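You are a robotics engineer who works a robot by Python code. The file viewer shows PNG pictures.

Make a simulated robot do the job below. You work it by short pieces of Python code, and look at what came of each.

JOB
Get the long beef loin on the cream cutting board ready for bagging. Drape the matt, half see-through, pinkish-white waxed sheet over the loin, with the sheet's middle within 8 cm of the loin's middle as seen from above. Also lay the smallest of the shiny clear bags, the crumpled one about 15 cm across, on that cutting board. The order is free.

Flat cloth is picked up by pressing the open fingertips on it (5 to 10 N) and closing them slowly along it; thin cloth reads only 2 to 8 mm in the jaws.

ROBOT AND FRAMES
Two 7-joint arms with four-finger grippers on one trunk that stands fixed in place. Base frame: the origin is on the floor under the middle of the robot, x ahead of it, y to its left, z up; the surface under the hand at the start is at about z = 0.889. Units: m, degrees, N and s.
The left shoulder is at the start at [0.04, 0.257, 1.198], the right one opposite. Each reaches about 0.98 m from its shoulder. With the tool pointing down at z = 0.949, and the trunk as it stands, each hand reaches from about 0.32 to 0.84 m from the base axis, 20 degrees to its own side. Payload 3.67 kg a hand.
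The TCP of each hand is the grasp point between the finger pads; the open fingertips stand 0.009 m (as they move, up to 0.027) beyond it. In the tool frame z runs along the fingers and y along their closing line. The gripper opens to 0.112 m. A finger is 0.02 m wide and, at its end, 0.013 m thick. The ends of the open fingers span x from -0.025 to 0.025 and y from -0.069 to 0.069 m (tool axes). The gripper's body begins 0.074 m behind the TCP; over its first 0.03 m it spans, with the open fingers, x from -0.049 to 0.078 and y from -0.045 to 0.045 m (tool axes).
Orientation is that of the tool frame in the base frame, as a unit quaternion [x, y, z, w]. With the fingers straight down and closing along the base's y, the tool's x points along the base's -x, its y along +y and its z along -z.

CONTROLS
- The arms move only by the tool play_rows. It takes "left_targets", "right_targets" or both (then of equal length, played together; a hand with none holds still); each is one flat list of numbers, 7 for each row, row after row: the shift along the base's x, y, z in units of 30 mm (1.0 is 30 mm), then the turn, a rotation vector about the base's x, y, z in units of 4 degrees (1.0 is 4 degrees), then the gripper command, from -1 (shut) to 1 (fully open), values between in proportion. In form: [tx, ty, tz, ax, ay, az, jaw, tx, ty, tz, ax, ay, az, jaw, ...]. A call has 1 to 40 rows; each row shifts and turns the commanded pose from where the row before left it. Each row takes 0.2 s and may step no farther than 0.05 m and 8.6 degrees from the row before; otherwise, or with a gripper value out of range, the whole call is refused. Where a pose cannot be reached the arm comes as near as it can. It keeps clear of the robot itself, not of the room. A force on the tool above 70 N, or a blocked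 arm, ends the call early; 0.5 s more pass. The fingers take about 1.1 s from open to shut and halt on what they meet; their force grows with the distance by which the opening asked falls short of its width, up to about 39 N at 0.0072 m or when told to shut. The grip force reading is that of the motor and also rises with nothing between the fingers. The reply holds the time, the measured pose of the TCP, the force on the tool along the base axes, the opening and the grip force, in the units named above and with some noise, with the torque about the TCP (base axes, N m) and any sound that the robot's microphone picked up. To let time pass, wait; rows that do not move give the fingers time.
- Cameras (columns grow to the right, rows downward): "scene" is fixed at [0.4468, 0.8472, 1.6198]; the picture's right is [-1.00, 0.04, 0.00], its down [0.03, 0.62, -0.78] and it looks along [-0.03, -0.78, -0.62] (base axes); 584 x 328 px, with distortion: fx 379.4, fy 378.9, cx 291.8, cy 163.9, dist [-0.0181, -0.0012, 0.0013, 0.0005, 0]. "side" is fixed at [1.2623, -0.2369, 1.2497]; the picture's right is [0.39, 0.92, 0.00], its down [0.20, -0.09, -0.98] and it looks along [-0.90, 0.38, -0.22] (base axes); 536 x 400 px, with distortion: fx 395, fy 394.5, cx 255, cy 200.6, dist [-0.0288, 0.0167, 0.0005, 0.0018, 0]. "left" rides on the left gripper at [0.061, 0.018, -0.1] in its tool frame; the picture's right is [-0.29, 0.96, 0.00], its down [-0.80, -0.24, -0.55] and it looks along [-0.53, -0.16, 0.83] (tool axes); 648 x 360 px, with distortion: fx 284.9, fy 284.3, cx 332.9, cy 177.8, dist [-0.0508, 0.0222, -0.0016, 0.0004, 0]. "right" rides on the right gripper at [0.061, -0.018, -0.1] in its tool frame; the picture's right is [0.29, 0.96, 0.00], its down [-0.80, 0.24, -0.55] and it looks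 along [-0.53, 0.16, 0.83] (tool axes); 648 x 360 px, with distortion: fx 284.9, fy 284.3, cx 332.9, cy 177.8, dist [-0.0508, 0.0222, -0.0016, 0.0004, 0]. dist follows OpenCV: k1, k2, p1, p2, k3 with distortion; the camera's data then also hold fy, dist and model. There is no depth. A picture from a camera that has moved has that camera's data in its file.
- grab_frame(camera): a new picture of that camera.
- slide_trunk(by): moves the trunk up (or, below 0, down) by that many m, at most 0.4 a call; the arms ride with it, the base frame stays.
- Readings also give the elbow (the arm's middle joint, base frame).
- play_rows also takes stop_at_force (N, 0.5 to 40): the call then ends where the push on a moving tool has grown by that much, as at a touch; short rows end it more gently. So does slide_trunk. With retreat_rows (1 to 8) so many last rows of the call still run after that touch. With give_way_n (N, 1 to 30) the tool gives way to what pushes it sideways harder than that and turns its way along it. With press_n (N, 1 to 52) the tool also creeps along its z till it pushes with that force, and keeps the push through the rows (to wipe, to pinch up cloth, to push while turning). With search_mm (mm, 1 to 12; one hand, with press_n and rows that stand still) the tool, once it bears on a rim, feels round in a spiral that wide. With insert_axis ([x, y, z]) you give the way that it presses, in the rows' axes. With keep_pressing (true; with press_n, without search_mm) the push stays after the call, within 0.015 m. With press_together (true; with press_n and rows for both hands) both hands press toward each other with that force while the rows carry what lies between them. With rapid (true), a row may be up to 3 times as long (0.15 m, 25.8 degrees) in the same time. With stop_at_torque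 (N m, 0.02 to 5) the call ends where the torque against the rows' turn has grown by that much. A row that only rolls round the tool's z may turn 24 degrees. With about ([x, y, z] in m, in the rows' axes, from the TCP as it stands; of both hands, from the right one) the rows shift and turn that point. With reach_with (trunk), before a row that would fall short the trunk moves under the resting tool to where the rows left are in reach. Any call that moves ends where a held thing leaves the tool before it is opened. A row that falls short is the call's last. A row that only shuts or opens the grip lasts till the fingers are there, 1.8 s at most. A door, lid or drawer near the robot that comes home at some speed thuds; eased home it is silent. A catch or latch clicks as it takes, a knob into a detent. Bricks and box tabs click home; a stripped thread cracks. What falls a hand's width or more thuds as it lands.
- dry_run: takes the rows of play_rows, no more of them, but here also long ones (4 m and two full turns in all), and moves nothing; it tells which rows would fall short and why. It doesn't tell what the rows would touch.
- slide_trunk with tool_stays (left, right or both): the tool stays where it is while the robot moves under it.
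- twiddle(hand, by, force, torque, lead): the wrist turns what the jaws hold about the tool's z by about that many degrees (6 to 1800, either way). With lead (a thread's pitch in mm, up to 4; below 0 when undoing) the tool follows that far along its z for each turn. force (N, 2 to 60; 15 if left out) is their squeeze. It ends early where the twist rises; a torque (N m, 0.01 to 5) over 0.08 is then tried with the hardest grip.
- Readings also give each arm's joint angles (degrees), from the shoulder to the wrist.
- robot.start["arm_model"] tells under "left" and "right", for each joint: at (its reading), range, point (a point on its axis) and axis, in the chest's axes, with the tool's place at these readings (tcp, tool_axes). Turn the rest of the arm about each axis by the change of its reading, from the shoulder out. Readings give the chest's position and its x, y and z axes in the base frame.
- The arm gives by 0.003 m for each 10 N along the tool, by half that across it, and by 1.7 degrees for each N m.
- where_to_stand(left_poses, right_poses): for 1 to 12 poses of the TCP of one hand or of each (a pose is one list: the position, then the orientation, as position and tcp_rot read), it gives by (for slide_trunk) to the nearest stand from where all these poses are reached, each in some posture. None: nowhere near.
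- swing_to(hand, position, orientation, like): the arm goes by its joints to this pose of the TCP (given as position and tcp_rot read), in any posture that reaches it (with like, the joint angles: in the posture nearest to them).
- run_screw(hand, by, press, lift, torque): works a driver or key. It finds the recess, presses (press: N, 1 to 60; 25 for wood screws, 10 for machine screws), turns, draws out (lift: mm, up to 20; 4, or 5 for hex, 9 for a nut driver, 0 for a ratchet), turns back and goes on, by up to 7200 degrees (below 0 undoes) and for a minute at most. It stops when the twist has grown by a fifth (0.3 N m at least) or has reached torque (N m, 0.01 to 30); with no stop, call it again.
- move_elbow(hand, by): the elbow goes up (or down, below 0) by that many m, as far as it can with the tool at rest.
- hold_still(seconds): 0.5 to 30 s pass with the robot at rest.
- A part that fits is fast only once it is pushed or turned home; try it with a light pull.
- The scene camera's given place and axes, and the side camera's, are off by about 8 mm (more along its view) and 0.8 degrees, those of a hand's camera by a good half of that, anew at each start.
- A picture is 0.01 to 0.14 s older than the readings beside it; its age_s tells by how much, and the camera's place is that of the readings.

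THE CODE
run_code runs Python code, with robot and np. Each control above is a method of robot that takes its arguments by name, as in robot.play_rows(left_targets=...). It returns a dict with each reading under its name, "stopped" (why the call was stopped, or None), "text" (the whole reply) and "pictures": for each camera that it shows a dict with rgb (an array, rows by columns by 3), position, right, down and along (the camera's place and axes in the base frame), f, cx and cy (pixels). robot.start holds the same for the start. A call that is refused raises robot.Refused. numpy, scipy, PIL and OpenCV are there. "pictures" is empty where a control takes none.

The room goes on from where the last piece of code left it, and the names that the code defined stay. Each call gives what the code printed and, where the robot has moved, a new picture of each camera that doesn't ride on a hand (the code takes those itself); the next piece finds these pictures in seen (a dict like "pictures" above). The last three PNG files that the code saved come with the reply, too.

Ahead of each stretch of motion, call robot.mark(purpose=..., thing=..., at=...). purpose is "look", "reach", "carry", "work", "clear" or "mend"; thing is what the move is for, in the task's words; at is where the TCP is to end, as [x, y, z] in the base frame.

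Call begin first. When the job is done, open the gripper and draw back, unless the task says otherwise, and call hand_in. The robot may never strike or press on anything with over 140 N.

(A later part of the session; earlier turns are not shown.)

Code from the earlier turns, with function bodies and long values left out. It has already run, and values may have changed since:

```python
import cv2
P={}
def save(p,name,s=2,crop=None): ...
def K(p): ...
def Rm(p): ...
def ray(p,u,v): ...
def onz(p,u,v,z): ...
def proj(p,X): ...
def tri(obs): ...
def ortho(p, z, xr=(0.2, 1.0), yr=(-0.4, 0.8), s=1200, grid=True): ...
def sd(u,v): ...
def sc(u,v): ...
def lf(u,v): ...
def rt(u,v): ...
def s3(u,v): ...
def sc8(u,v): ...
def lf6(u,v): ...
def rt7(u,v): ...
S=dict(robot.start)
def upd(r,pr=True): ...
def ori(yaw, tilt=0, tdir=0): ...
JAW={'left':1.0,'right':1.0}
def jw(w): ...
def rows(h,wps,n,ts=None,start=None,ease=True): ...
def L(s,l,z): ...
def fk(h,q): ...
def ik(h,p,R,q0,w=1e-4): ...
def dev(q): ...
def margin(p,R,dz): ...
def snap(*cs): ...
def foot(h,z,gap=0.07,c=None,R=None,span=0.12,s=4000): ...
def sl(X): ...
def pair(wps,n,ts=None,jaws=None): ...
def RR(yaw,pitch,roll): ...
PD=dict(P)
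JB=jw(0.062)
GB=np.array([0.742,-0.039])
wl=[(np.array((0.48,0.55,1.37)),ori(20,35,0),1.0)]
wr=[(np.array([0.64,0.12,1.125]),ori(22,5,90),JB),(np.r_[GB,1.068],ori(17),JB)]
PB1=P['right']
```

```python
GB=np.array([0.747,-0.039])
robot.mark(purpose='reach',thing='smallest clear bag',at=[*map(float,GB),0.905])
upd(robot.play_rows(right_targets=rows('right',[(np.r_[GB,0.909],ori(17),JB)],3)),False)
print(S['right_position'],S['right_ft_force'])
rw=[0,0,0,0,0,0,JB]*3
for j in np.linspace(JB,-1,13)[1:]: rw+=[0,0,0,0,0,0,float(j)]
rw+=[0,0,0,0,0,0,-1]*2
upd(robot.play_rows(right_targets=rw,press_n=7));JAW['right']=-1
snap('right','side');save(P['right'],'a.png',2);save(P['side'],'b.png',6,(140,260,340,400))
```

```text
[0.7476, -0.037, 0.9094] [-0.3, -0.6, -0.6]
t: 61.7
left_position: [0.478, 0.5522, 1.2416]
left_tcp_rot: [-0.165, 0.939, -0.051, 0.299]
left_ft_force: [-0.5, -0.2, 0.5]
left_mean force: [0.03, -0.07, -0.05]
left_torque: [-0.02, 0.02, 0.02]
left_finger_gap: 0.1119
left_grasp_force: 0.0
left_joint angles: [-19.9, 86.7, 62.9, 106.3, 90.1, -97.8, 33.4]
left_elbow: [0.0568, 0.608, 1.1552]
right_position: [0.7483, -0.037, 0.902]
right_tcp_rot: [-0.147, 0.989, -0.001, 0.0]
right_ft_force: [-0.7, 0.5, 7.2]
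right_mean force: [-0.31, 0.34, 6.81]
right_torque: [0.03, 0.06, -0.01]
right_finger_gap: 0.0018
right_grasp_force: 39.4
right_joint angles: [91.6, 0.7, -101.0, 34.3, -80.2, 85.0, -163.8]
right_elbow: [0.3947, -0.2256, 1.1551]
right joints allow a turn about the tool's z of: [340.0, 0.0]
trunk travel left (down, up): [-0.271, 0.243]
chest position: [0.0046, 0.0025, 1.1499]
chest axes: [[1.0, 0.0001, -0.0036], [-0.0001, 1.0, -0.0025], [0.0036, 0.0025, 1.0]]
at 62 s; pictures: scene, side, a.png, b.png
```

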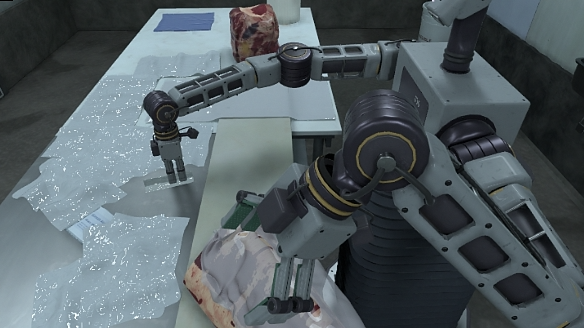

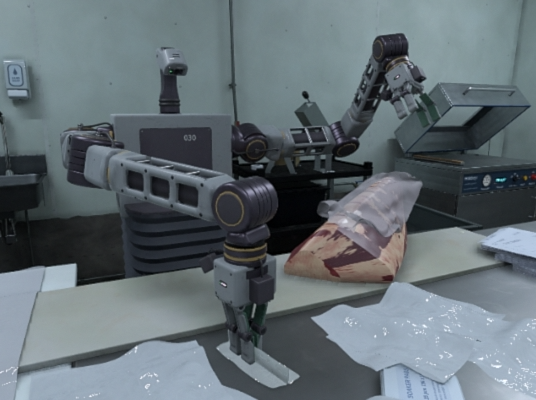

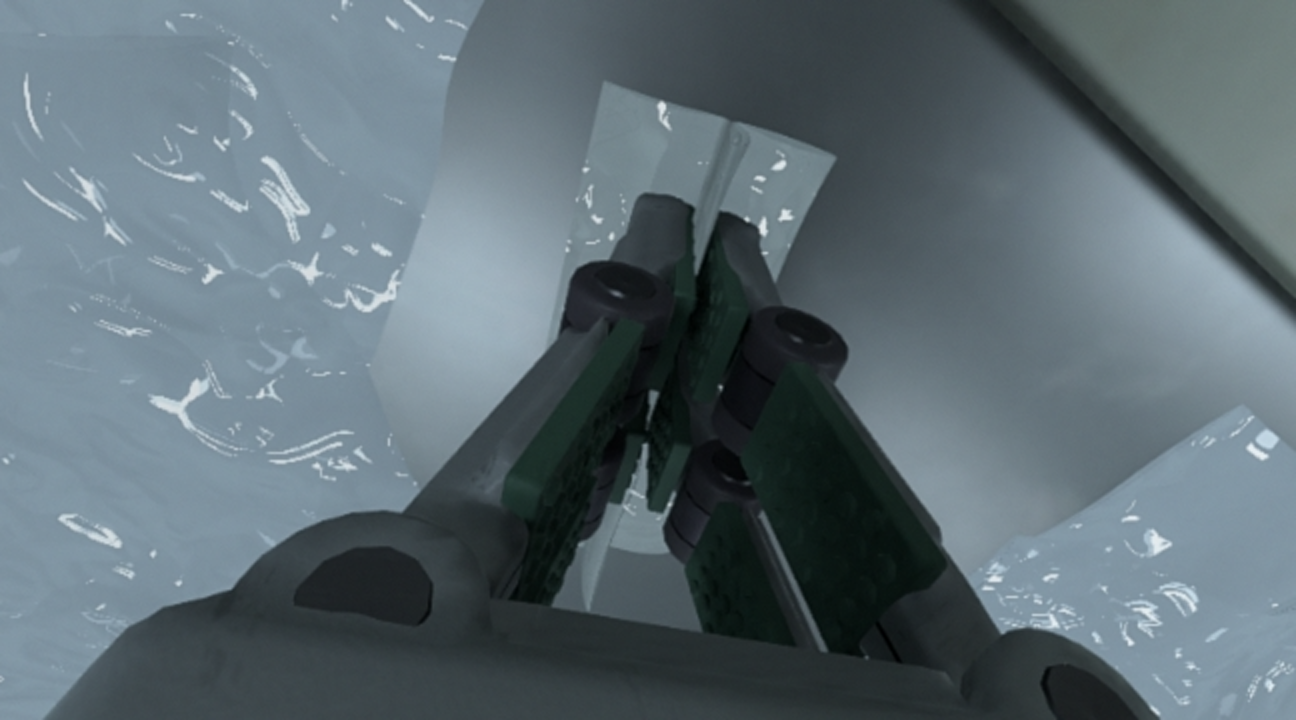

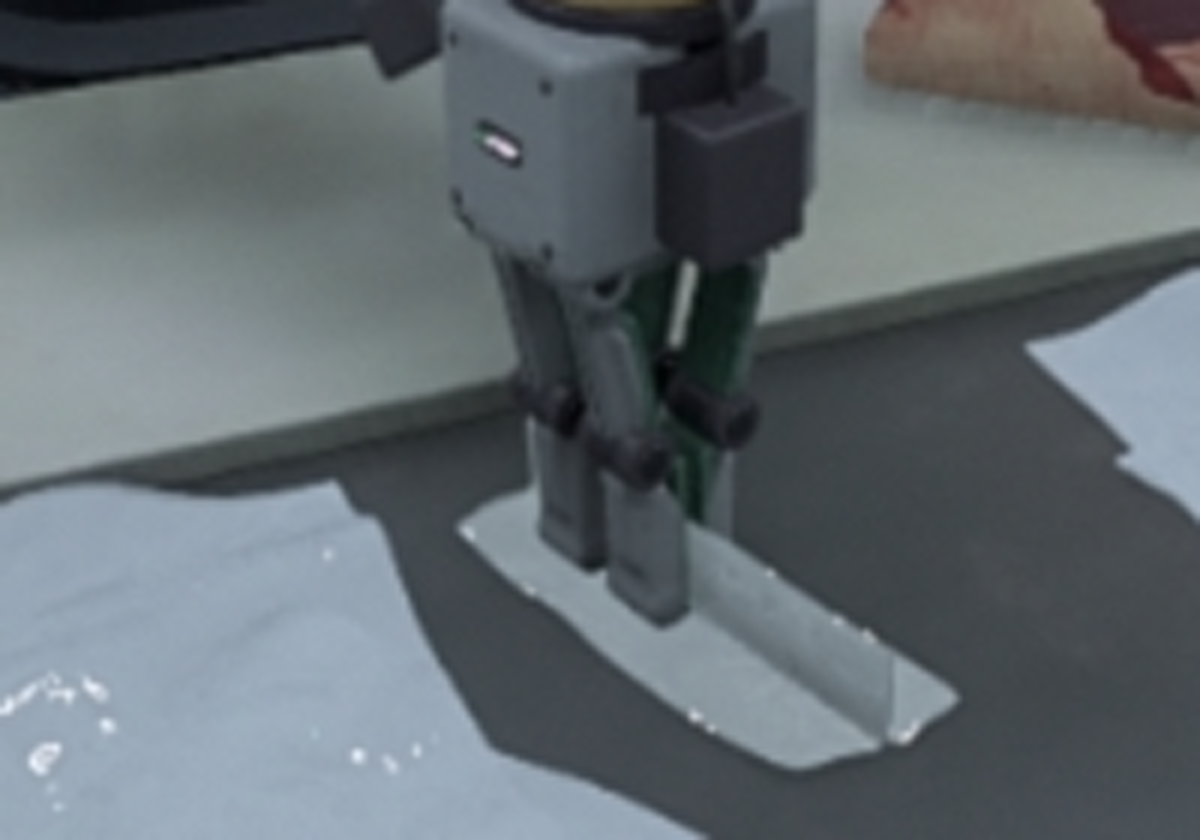

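```python
T=np.array([0.507,-0.078])
robot.mark(purpose='carry',thing='smallest clear bag',at=[*map(float,T),0.92])
w=[(np.array([0.742,-0.038,0.95]),ori(17),-1),(np.array([0.63,-0.058,0.985]),ori(17),-1),(np.r_[T+[0.008,0.001],0.96],ori(17),-1),(np.r_[T,0.932],ori(17),-1)]
upd(robot.play_rows(right_targets=rows('right',w,14)),False);print(S['stopped'],S['right_position'],S['right_finger_gap'])
if not S['stopped']:
    upd(robot.play_rows(right_targets=[0,0,(0.9195-S['right_position'][2])/0.03,0,0,0,-1],stop_at_force=3))
snap('right','side');save(P['right'],'a.png',2);save(P['side'],'b.png',6,(80,220,280,380))
```

```text
None [0.5061, -0.0782, 0.9295] 0.0018
t: 66.2
left_position: [0.4789, 0.552, 1.2411]
left_tcp_rot: [-0.165, 0.939, -0.051, 0.299]
left_ft_force: [-0.4, 0.5, 0.9]
left_torque: [-0.02, 0.03, 0.0]
left_finger_gap: 0.1119
left_grasp_force: 0.1
left_joint angles: [-19.8, 86.8, 62.8, 106.2, 90.1, -97.8, 33.3]
left_elbow: [0.0574, 0.608, 1.1528]
right_position: [0.5059, -0.0784, 0.9188]
right_tcp_rot: [-0.146, 0.989, 0.0, -0.003]
right_ft_force: [-0.6, -0.1, -1.0]
right_torque: [-0.01, 0.01, 0.0]
right_finger_gap: 0.0018
right_grasp_force: 38.5
right_joint angles: [100.7, 36.6, -102.7, 107.9, -83.5, 81.4, -126.9]
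right_elbow: [0.3363, -0.4416, 1.1976]
right joints allow a turn about the tool's z of: [300.0, -40.0]
trunk travel left (down, up): [-0.271, 0.243]
chest position: [0.0043, 0.0015, 1.1493]
chest axes: [[1.0, 0.0, -0.0039], [0.0, 1.0, -0.0016], [0.0039, 0.0016, 1.0]]
at 66 s; pictures: scene, side, a.png, b.png
```

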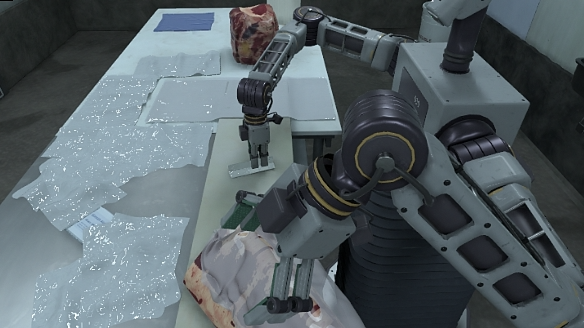

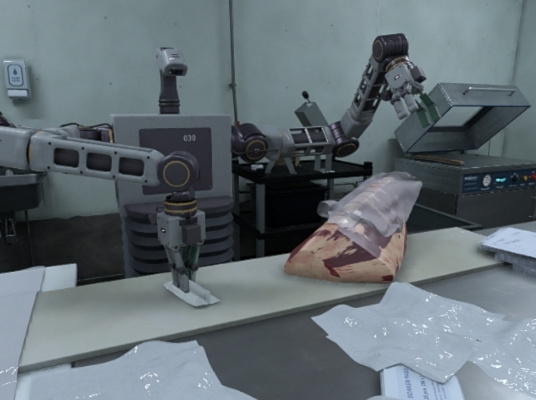

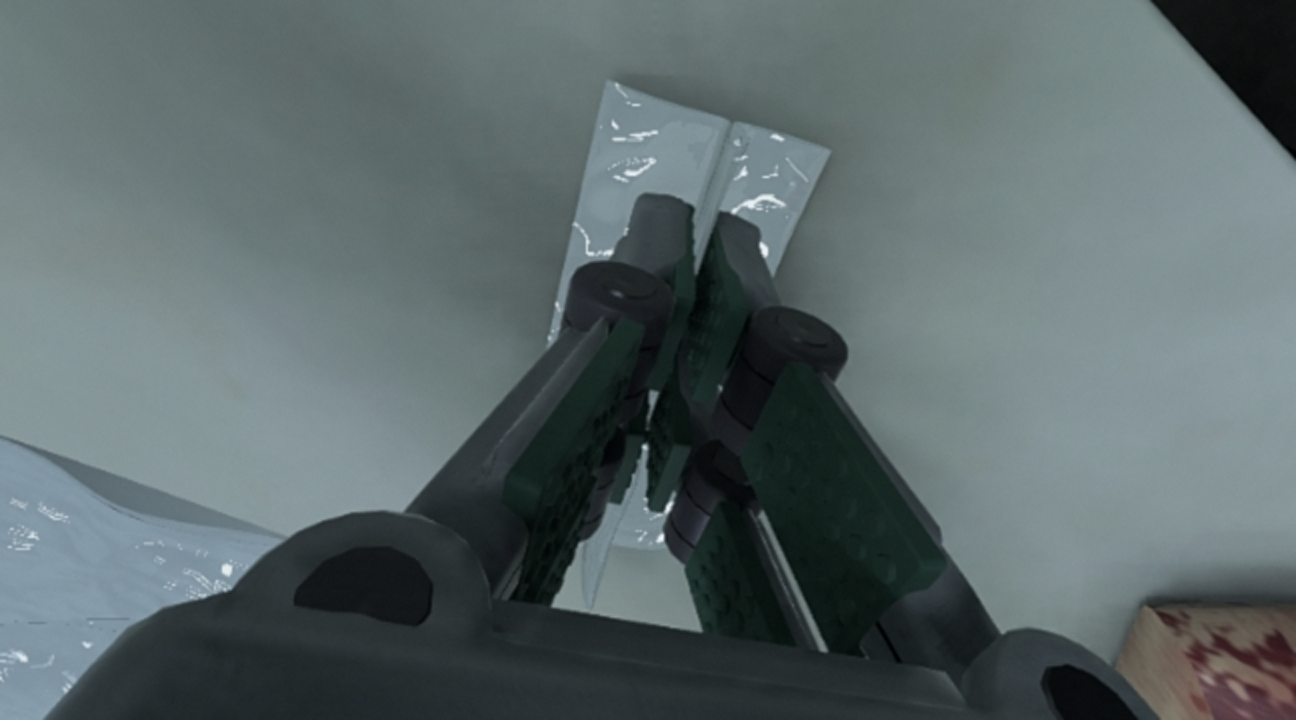

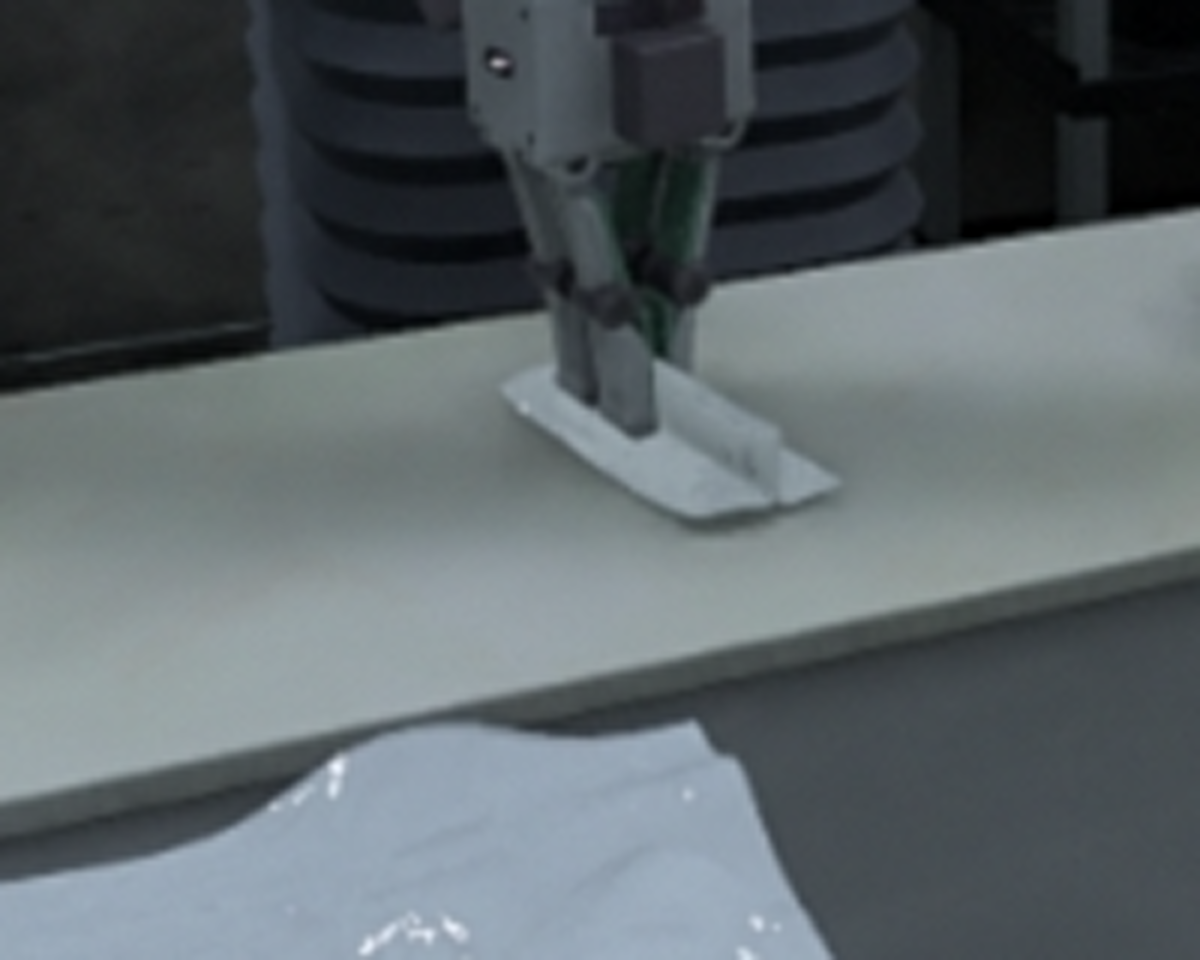

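```python
robot.mark(purpose='clear',thing='smallest clear bag',at=[0.48,-0.09,1.17])
rw=[]
for j in np.linspace(-1,0.4,8)[1:]: rw+=[0,0,0,0,0,0,float(j)]
JAW['right']=0.4
rw+=rows('right',[(np.array([0.505,-0.078,0.99]),ori(17),1.0),(np.array([0.48,-0.09,1.17]),ori(17),1.0)],10)
upd(robot.play_rows(right_targets=rw));JAW['right']=1
snap('right','side','left','scene');save(P['right'],'a.png',2);save(P['side'],'b.png',3);save(P['scene'],'c.png',3)
```

```text
t: 71.5
left_position: [0.4789, 0.5521, 1.241]
left_tcp_rot: [-0.165, 0.939, -0.051, 0.299]
left_ft_force: [-1.6, 0.6, 0.5]
left_torque: [-0.01, 0.01, 0.01]
left_finger_gap: 0.1119
left_grasp_force: 0.0
left_joint angles: [-19.9, 86.7, 62.8, 106.2, 90.1, -97.7, 33.3]
left_elbow: [0.0575, 0.6114, 1.1554]
right_position: [0.4817, -0.0884, 1.1719]
right_tcp_rot: [-0.145, 0.989, 0.0, 0.001]
right_ft_force: [-0.4, -0.3, -0.5]
right_torque: [0.0, 0.03, -0.01]
right_finger_gap: 0.1121
right_grasp_force: 0.1
right_joint angles: [118.1, 36.4, -88.6, 101.5, -64.0, 102.5, -128.5]
right_elbow: [0.3083, -0.4409, 1.2941]
right joints allow a turn about the tool's z of: [330.0, -40.0]
trunk travel left (down, up): [-0.271, 0.243]
chest position: [0.0039, 0.0013, 1.1503]
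chest axes: [[1.0, 0.0, -0.0036], [0.0, 1.0, -0.0017], [0.0036, 0.0017, 1.0]]
at 72 s; pictures: scene, side, a.png, b.png, c.png
```

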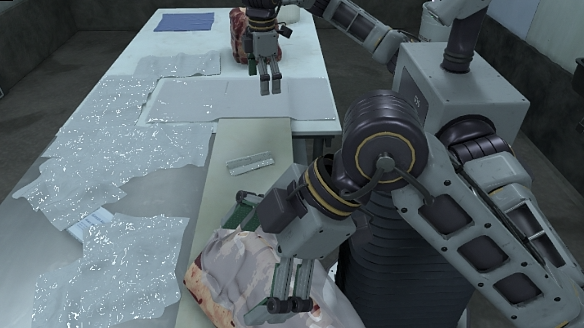

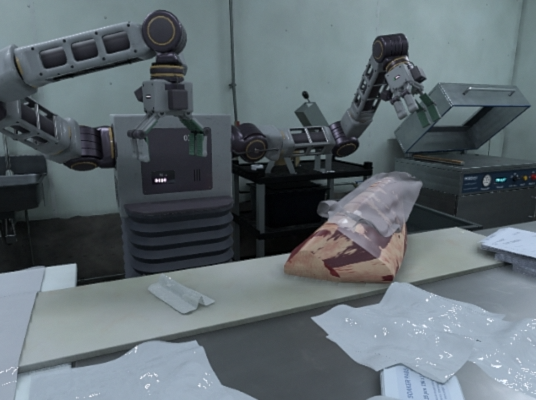

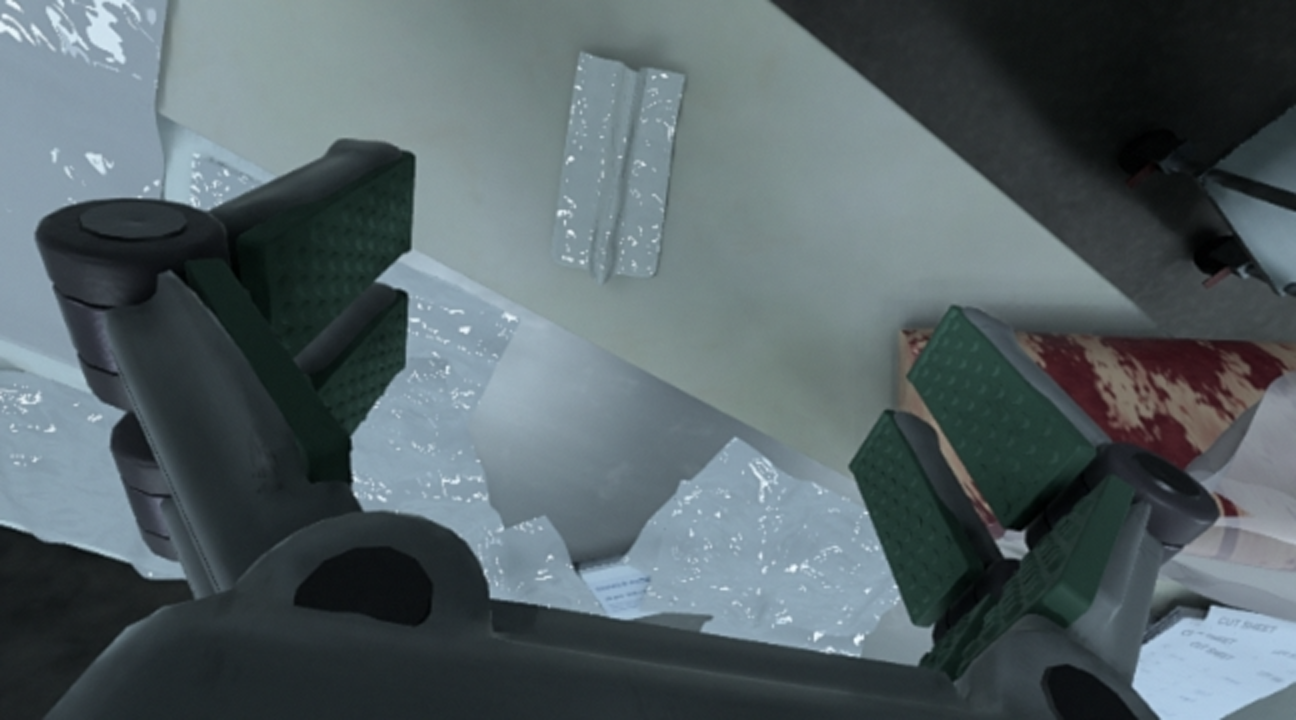

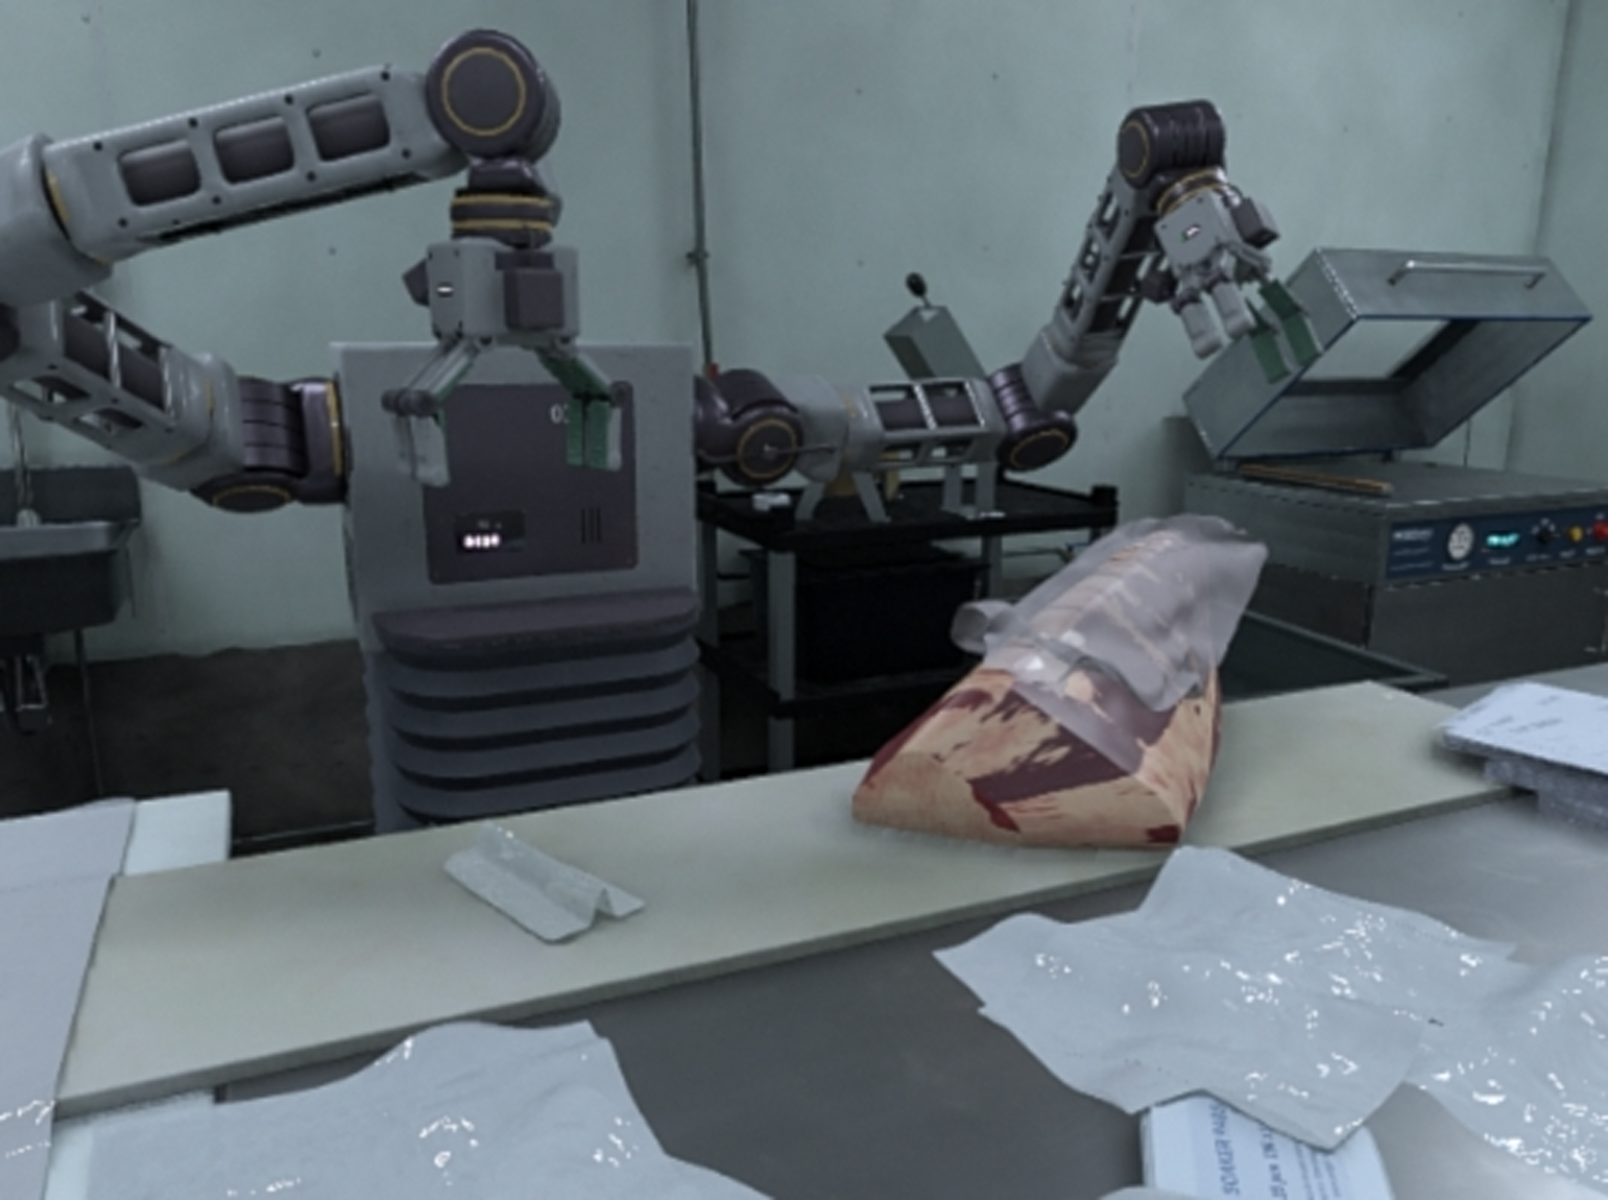

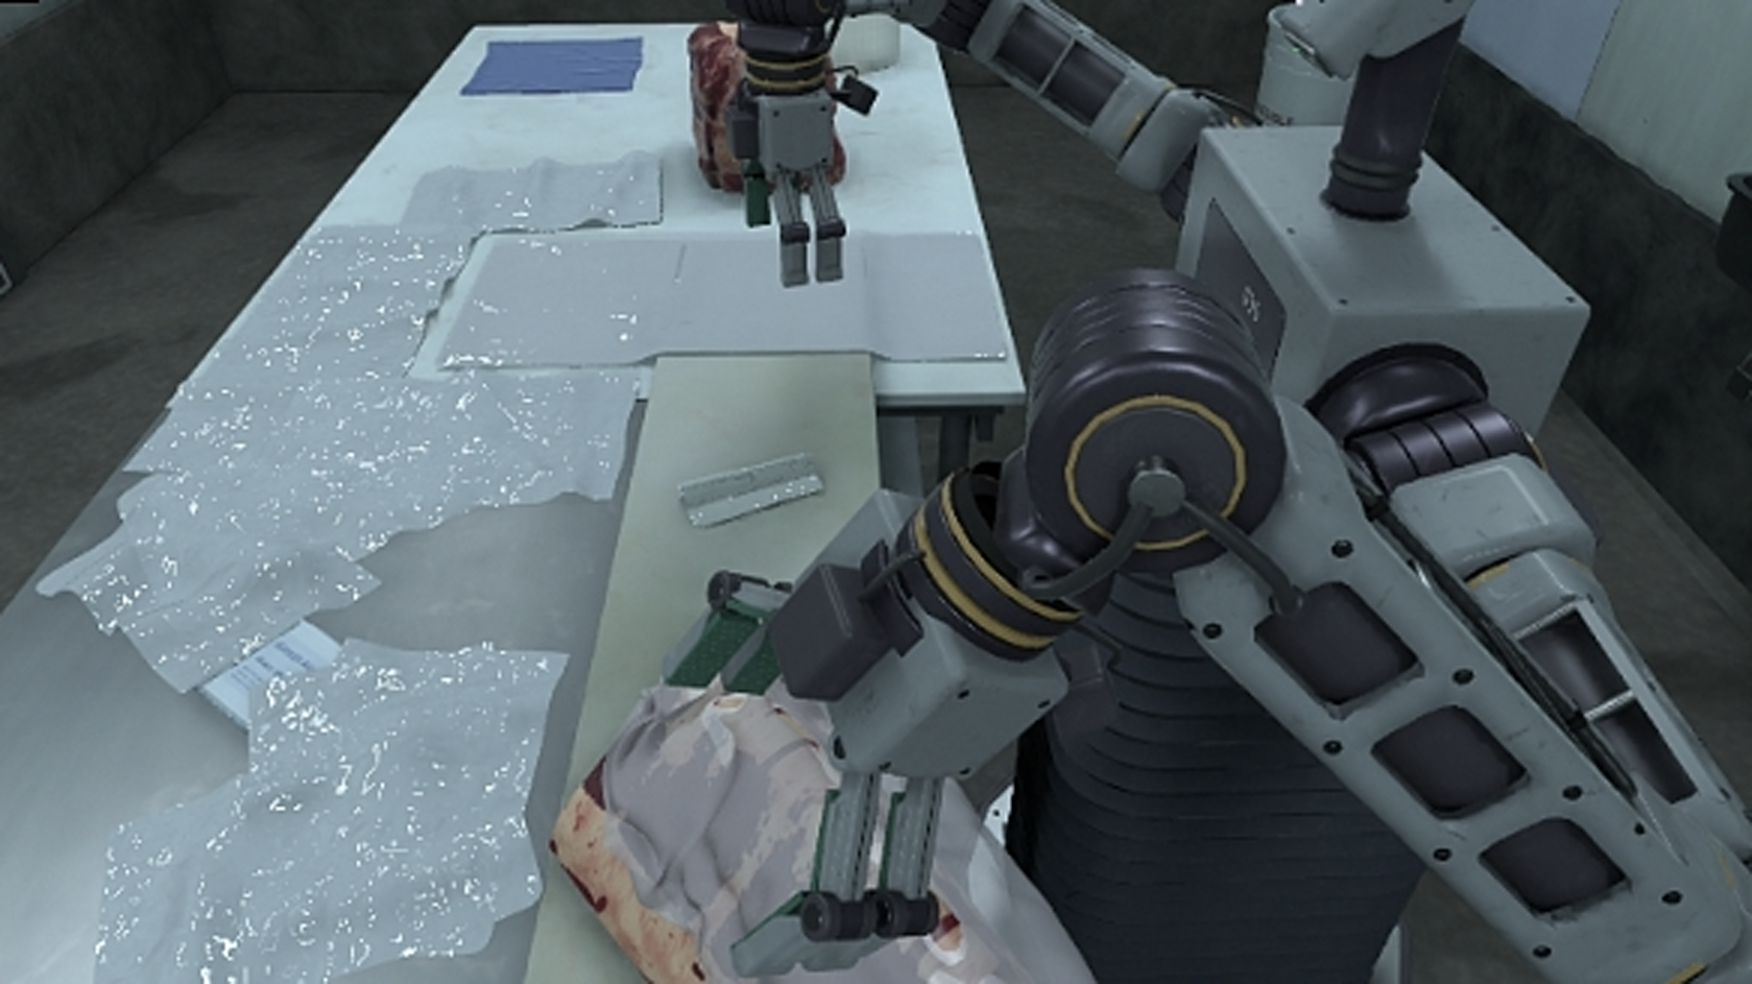

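```python
def s6(u,v): return (PD['side'],250+u/6-.4,90+v/6-.4)
def c5(u,v): return (PD['scene'],160+u/5-.4,140+v/5-.4)
print('low end',sl(onz(PD['right'],476/1.5,(690-540)/1.5,1.005)))
print('high end',sl(onz(PD['left'],577/1.5,110/1.5,1.062)),sl(onz(PD['left'],572/1.5,15/1.5,1.06)))
X,e=tri([(PD['left'],490/1.5,235/1.5),s6(1032,555)]);print('far corner',sl(X),e)
X,e=tri([c5(205,640),s6(810,880)]);print('far hem',sl(X),e)
for z in (0.97,1.0,1.03): print('near hem',z,sl(onz(P['scene'],1050/3,905/3,z)))
a=PD['side']['rgb'][160:270,300:440].astype(float);b=P['side']['rgb'][160:270,300:440].astype(float)
print(cv2.phaseCorrelate(a[8:,62:].mean(2),b[8:,62:].mean(2)))
save(np.hstack([a,b]).astype(np.uint8),'a.png',6)
```

```text
low end [-0.181  0.015  1.005]
high end [0.229 0.037 1.062] [ 0.24  -0.004  1.06 ]
far corner [0.16  0.081 1.06 ] [0.0003, 0.0003]
far hem [-0.117  0.086  0.975] [0.0073, 0.0073]
near hem 0.97 [ 0.108 -0.115  0.97 ]
near hem 1.0 [ 0.121 -0.101  1.   ]
near hem 1.03 [ 0.133 -0.087  1.03 ]
((-0.02858484028481456, 0.045707536674214566), 1.007963129437805)
at 72 s; pictures: a.png
```

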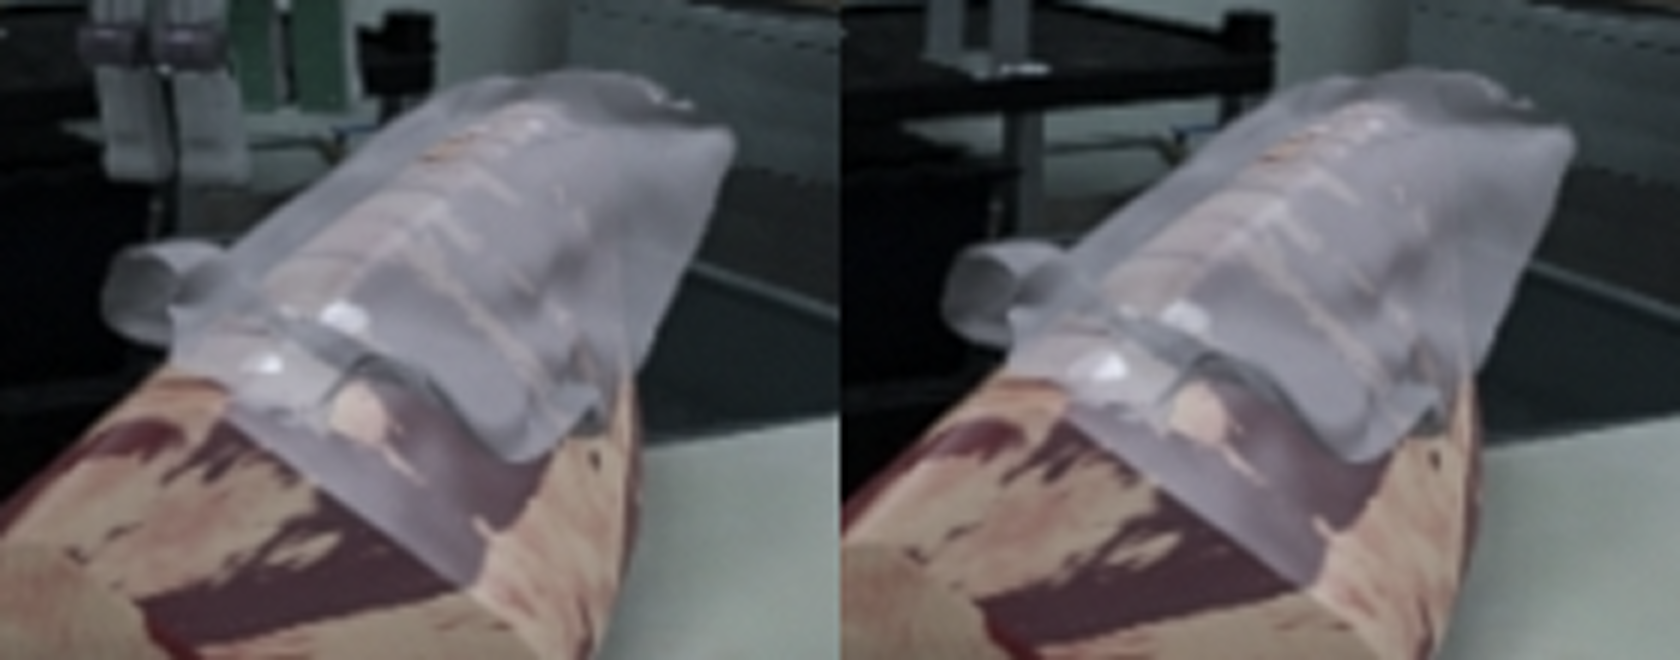

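Request:
hand_in()

```text
Handed in.
```

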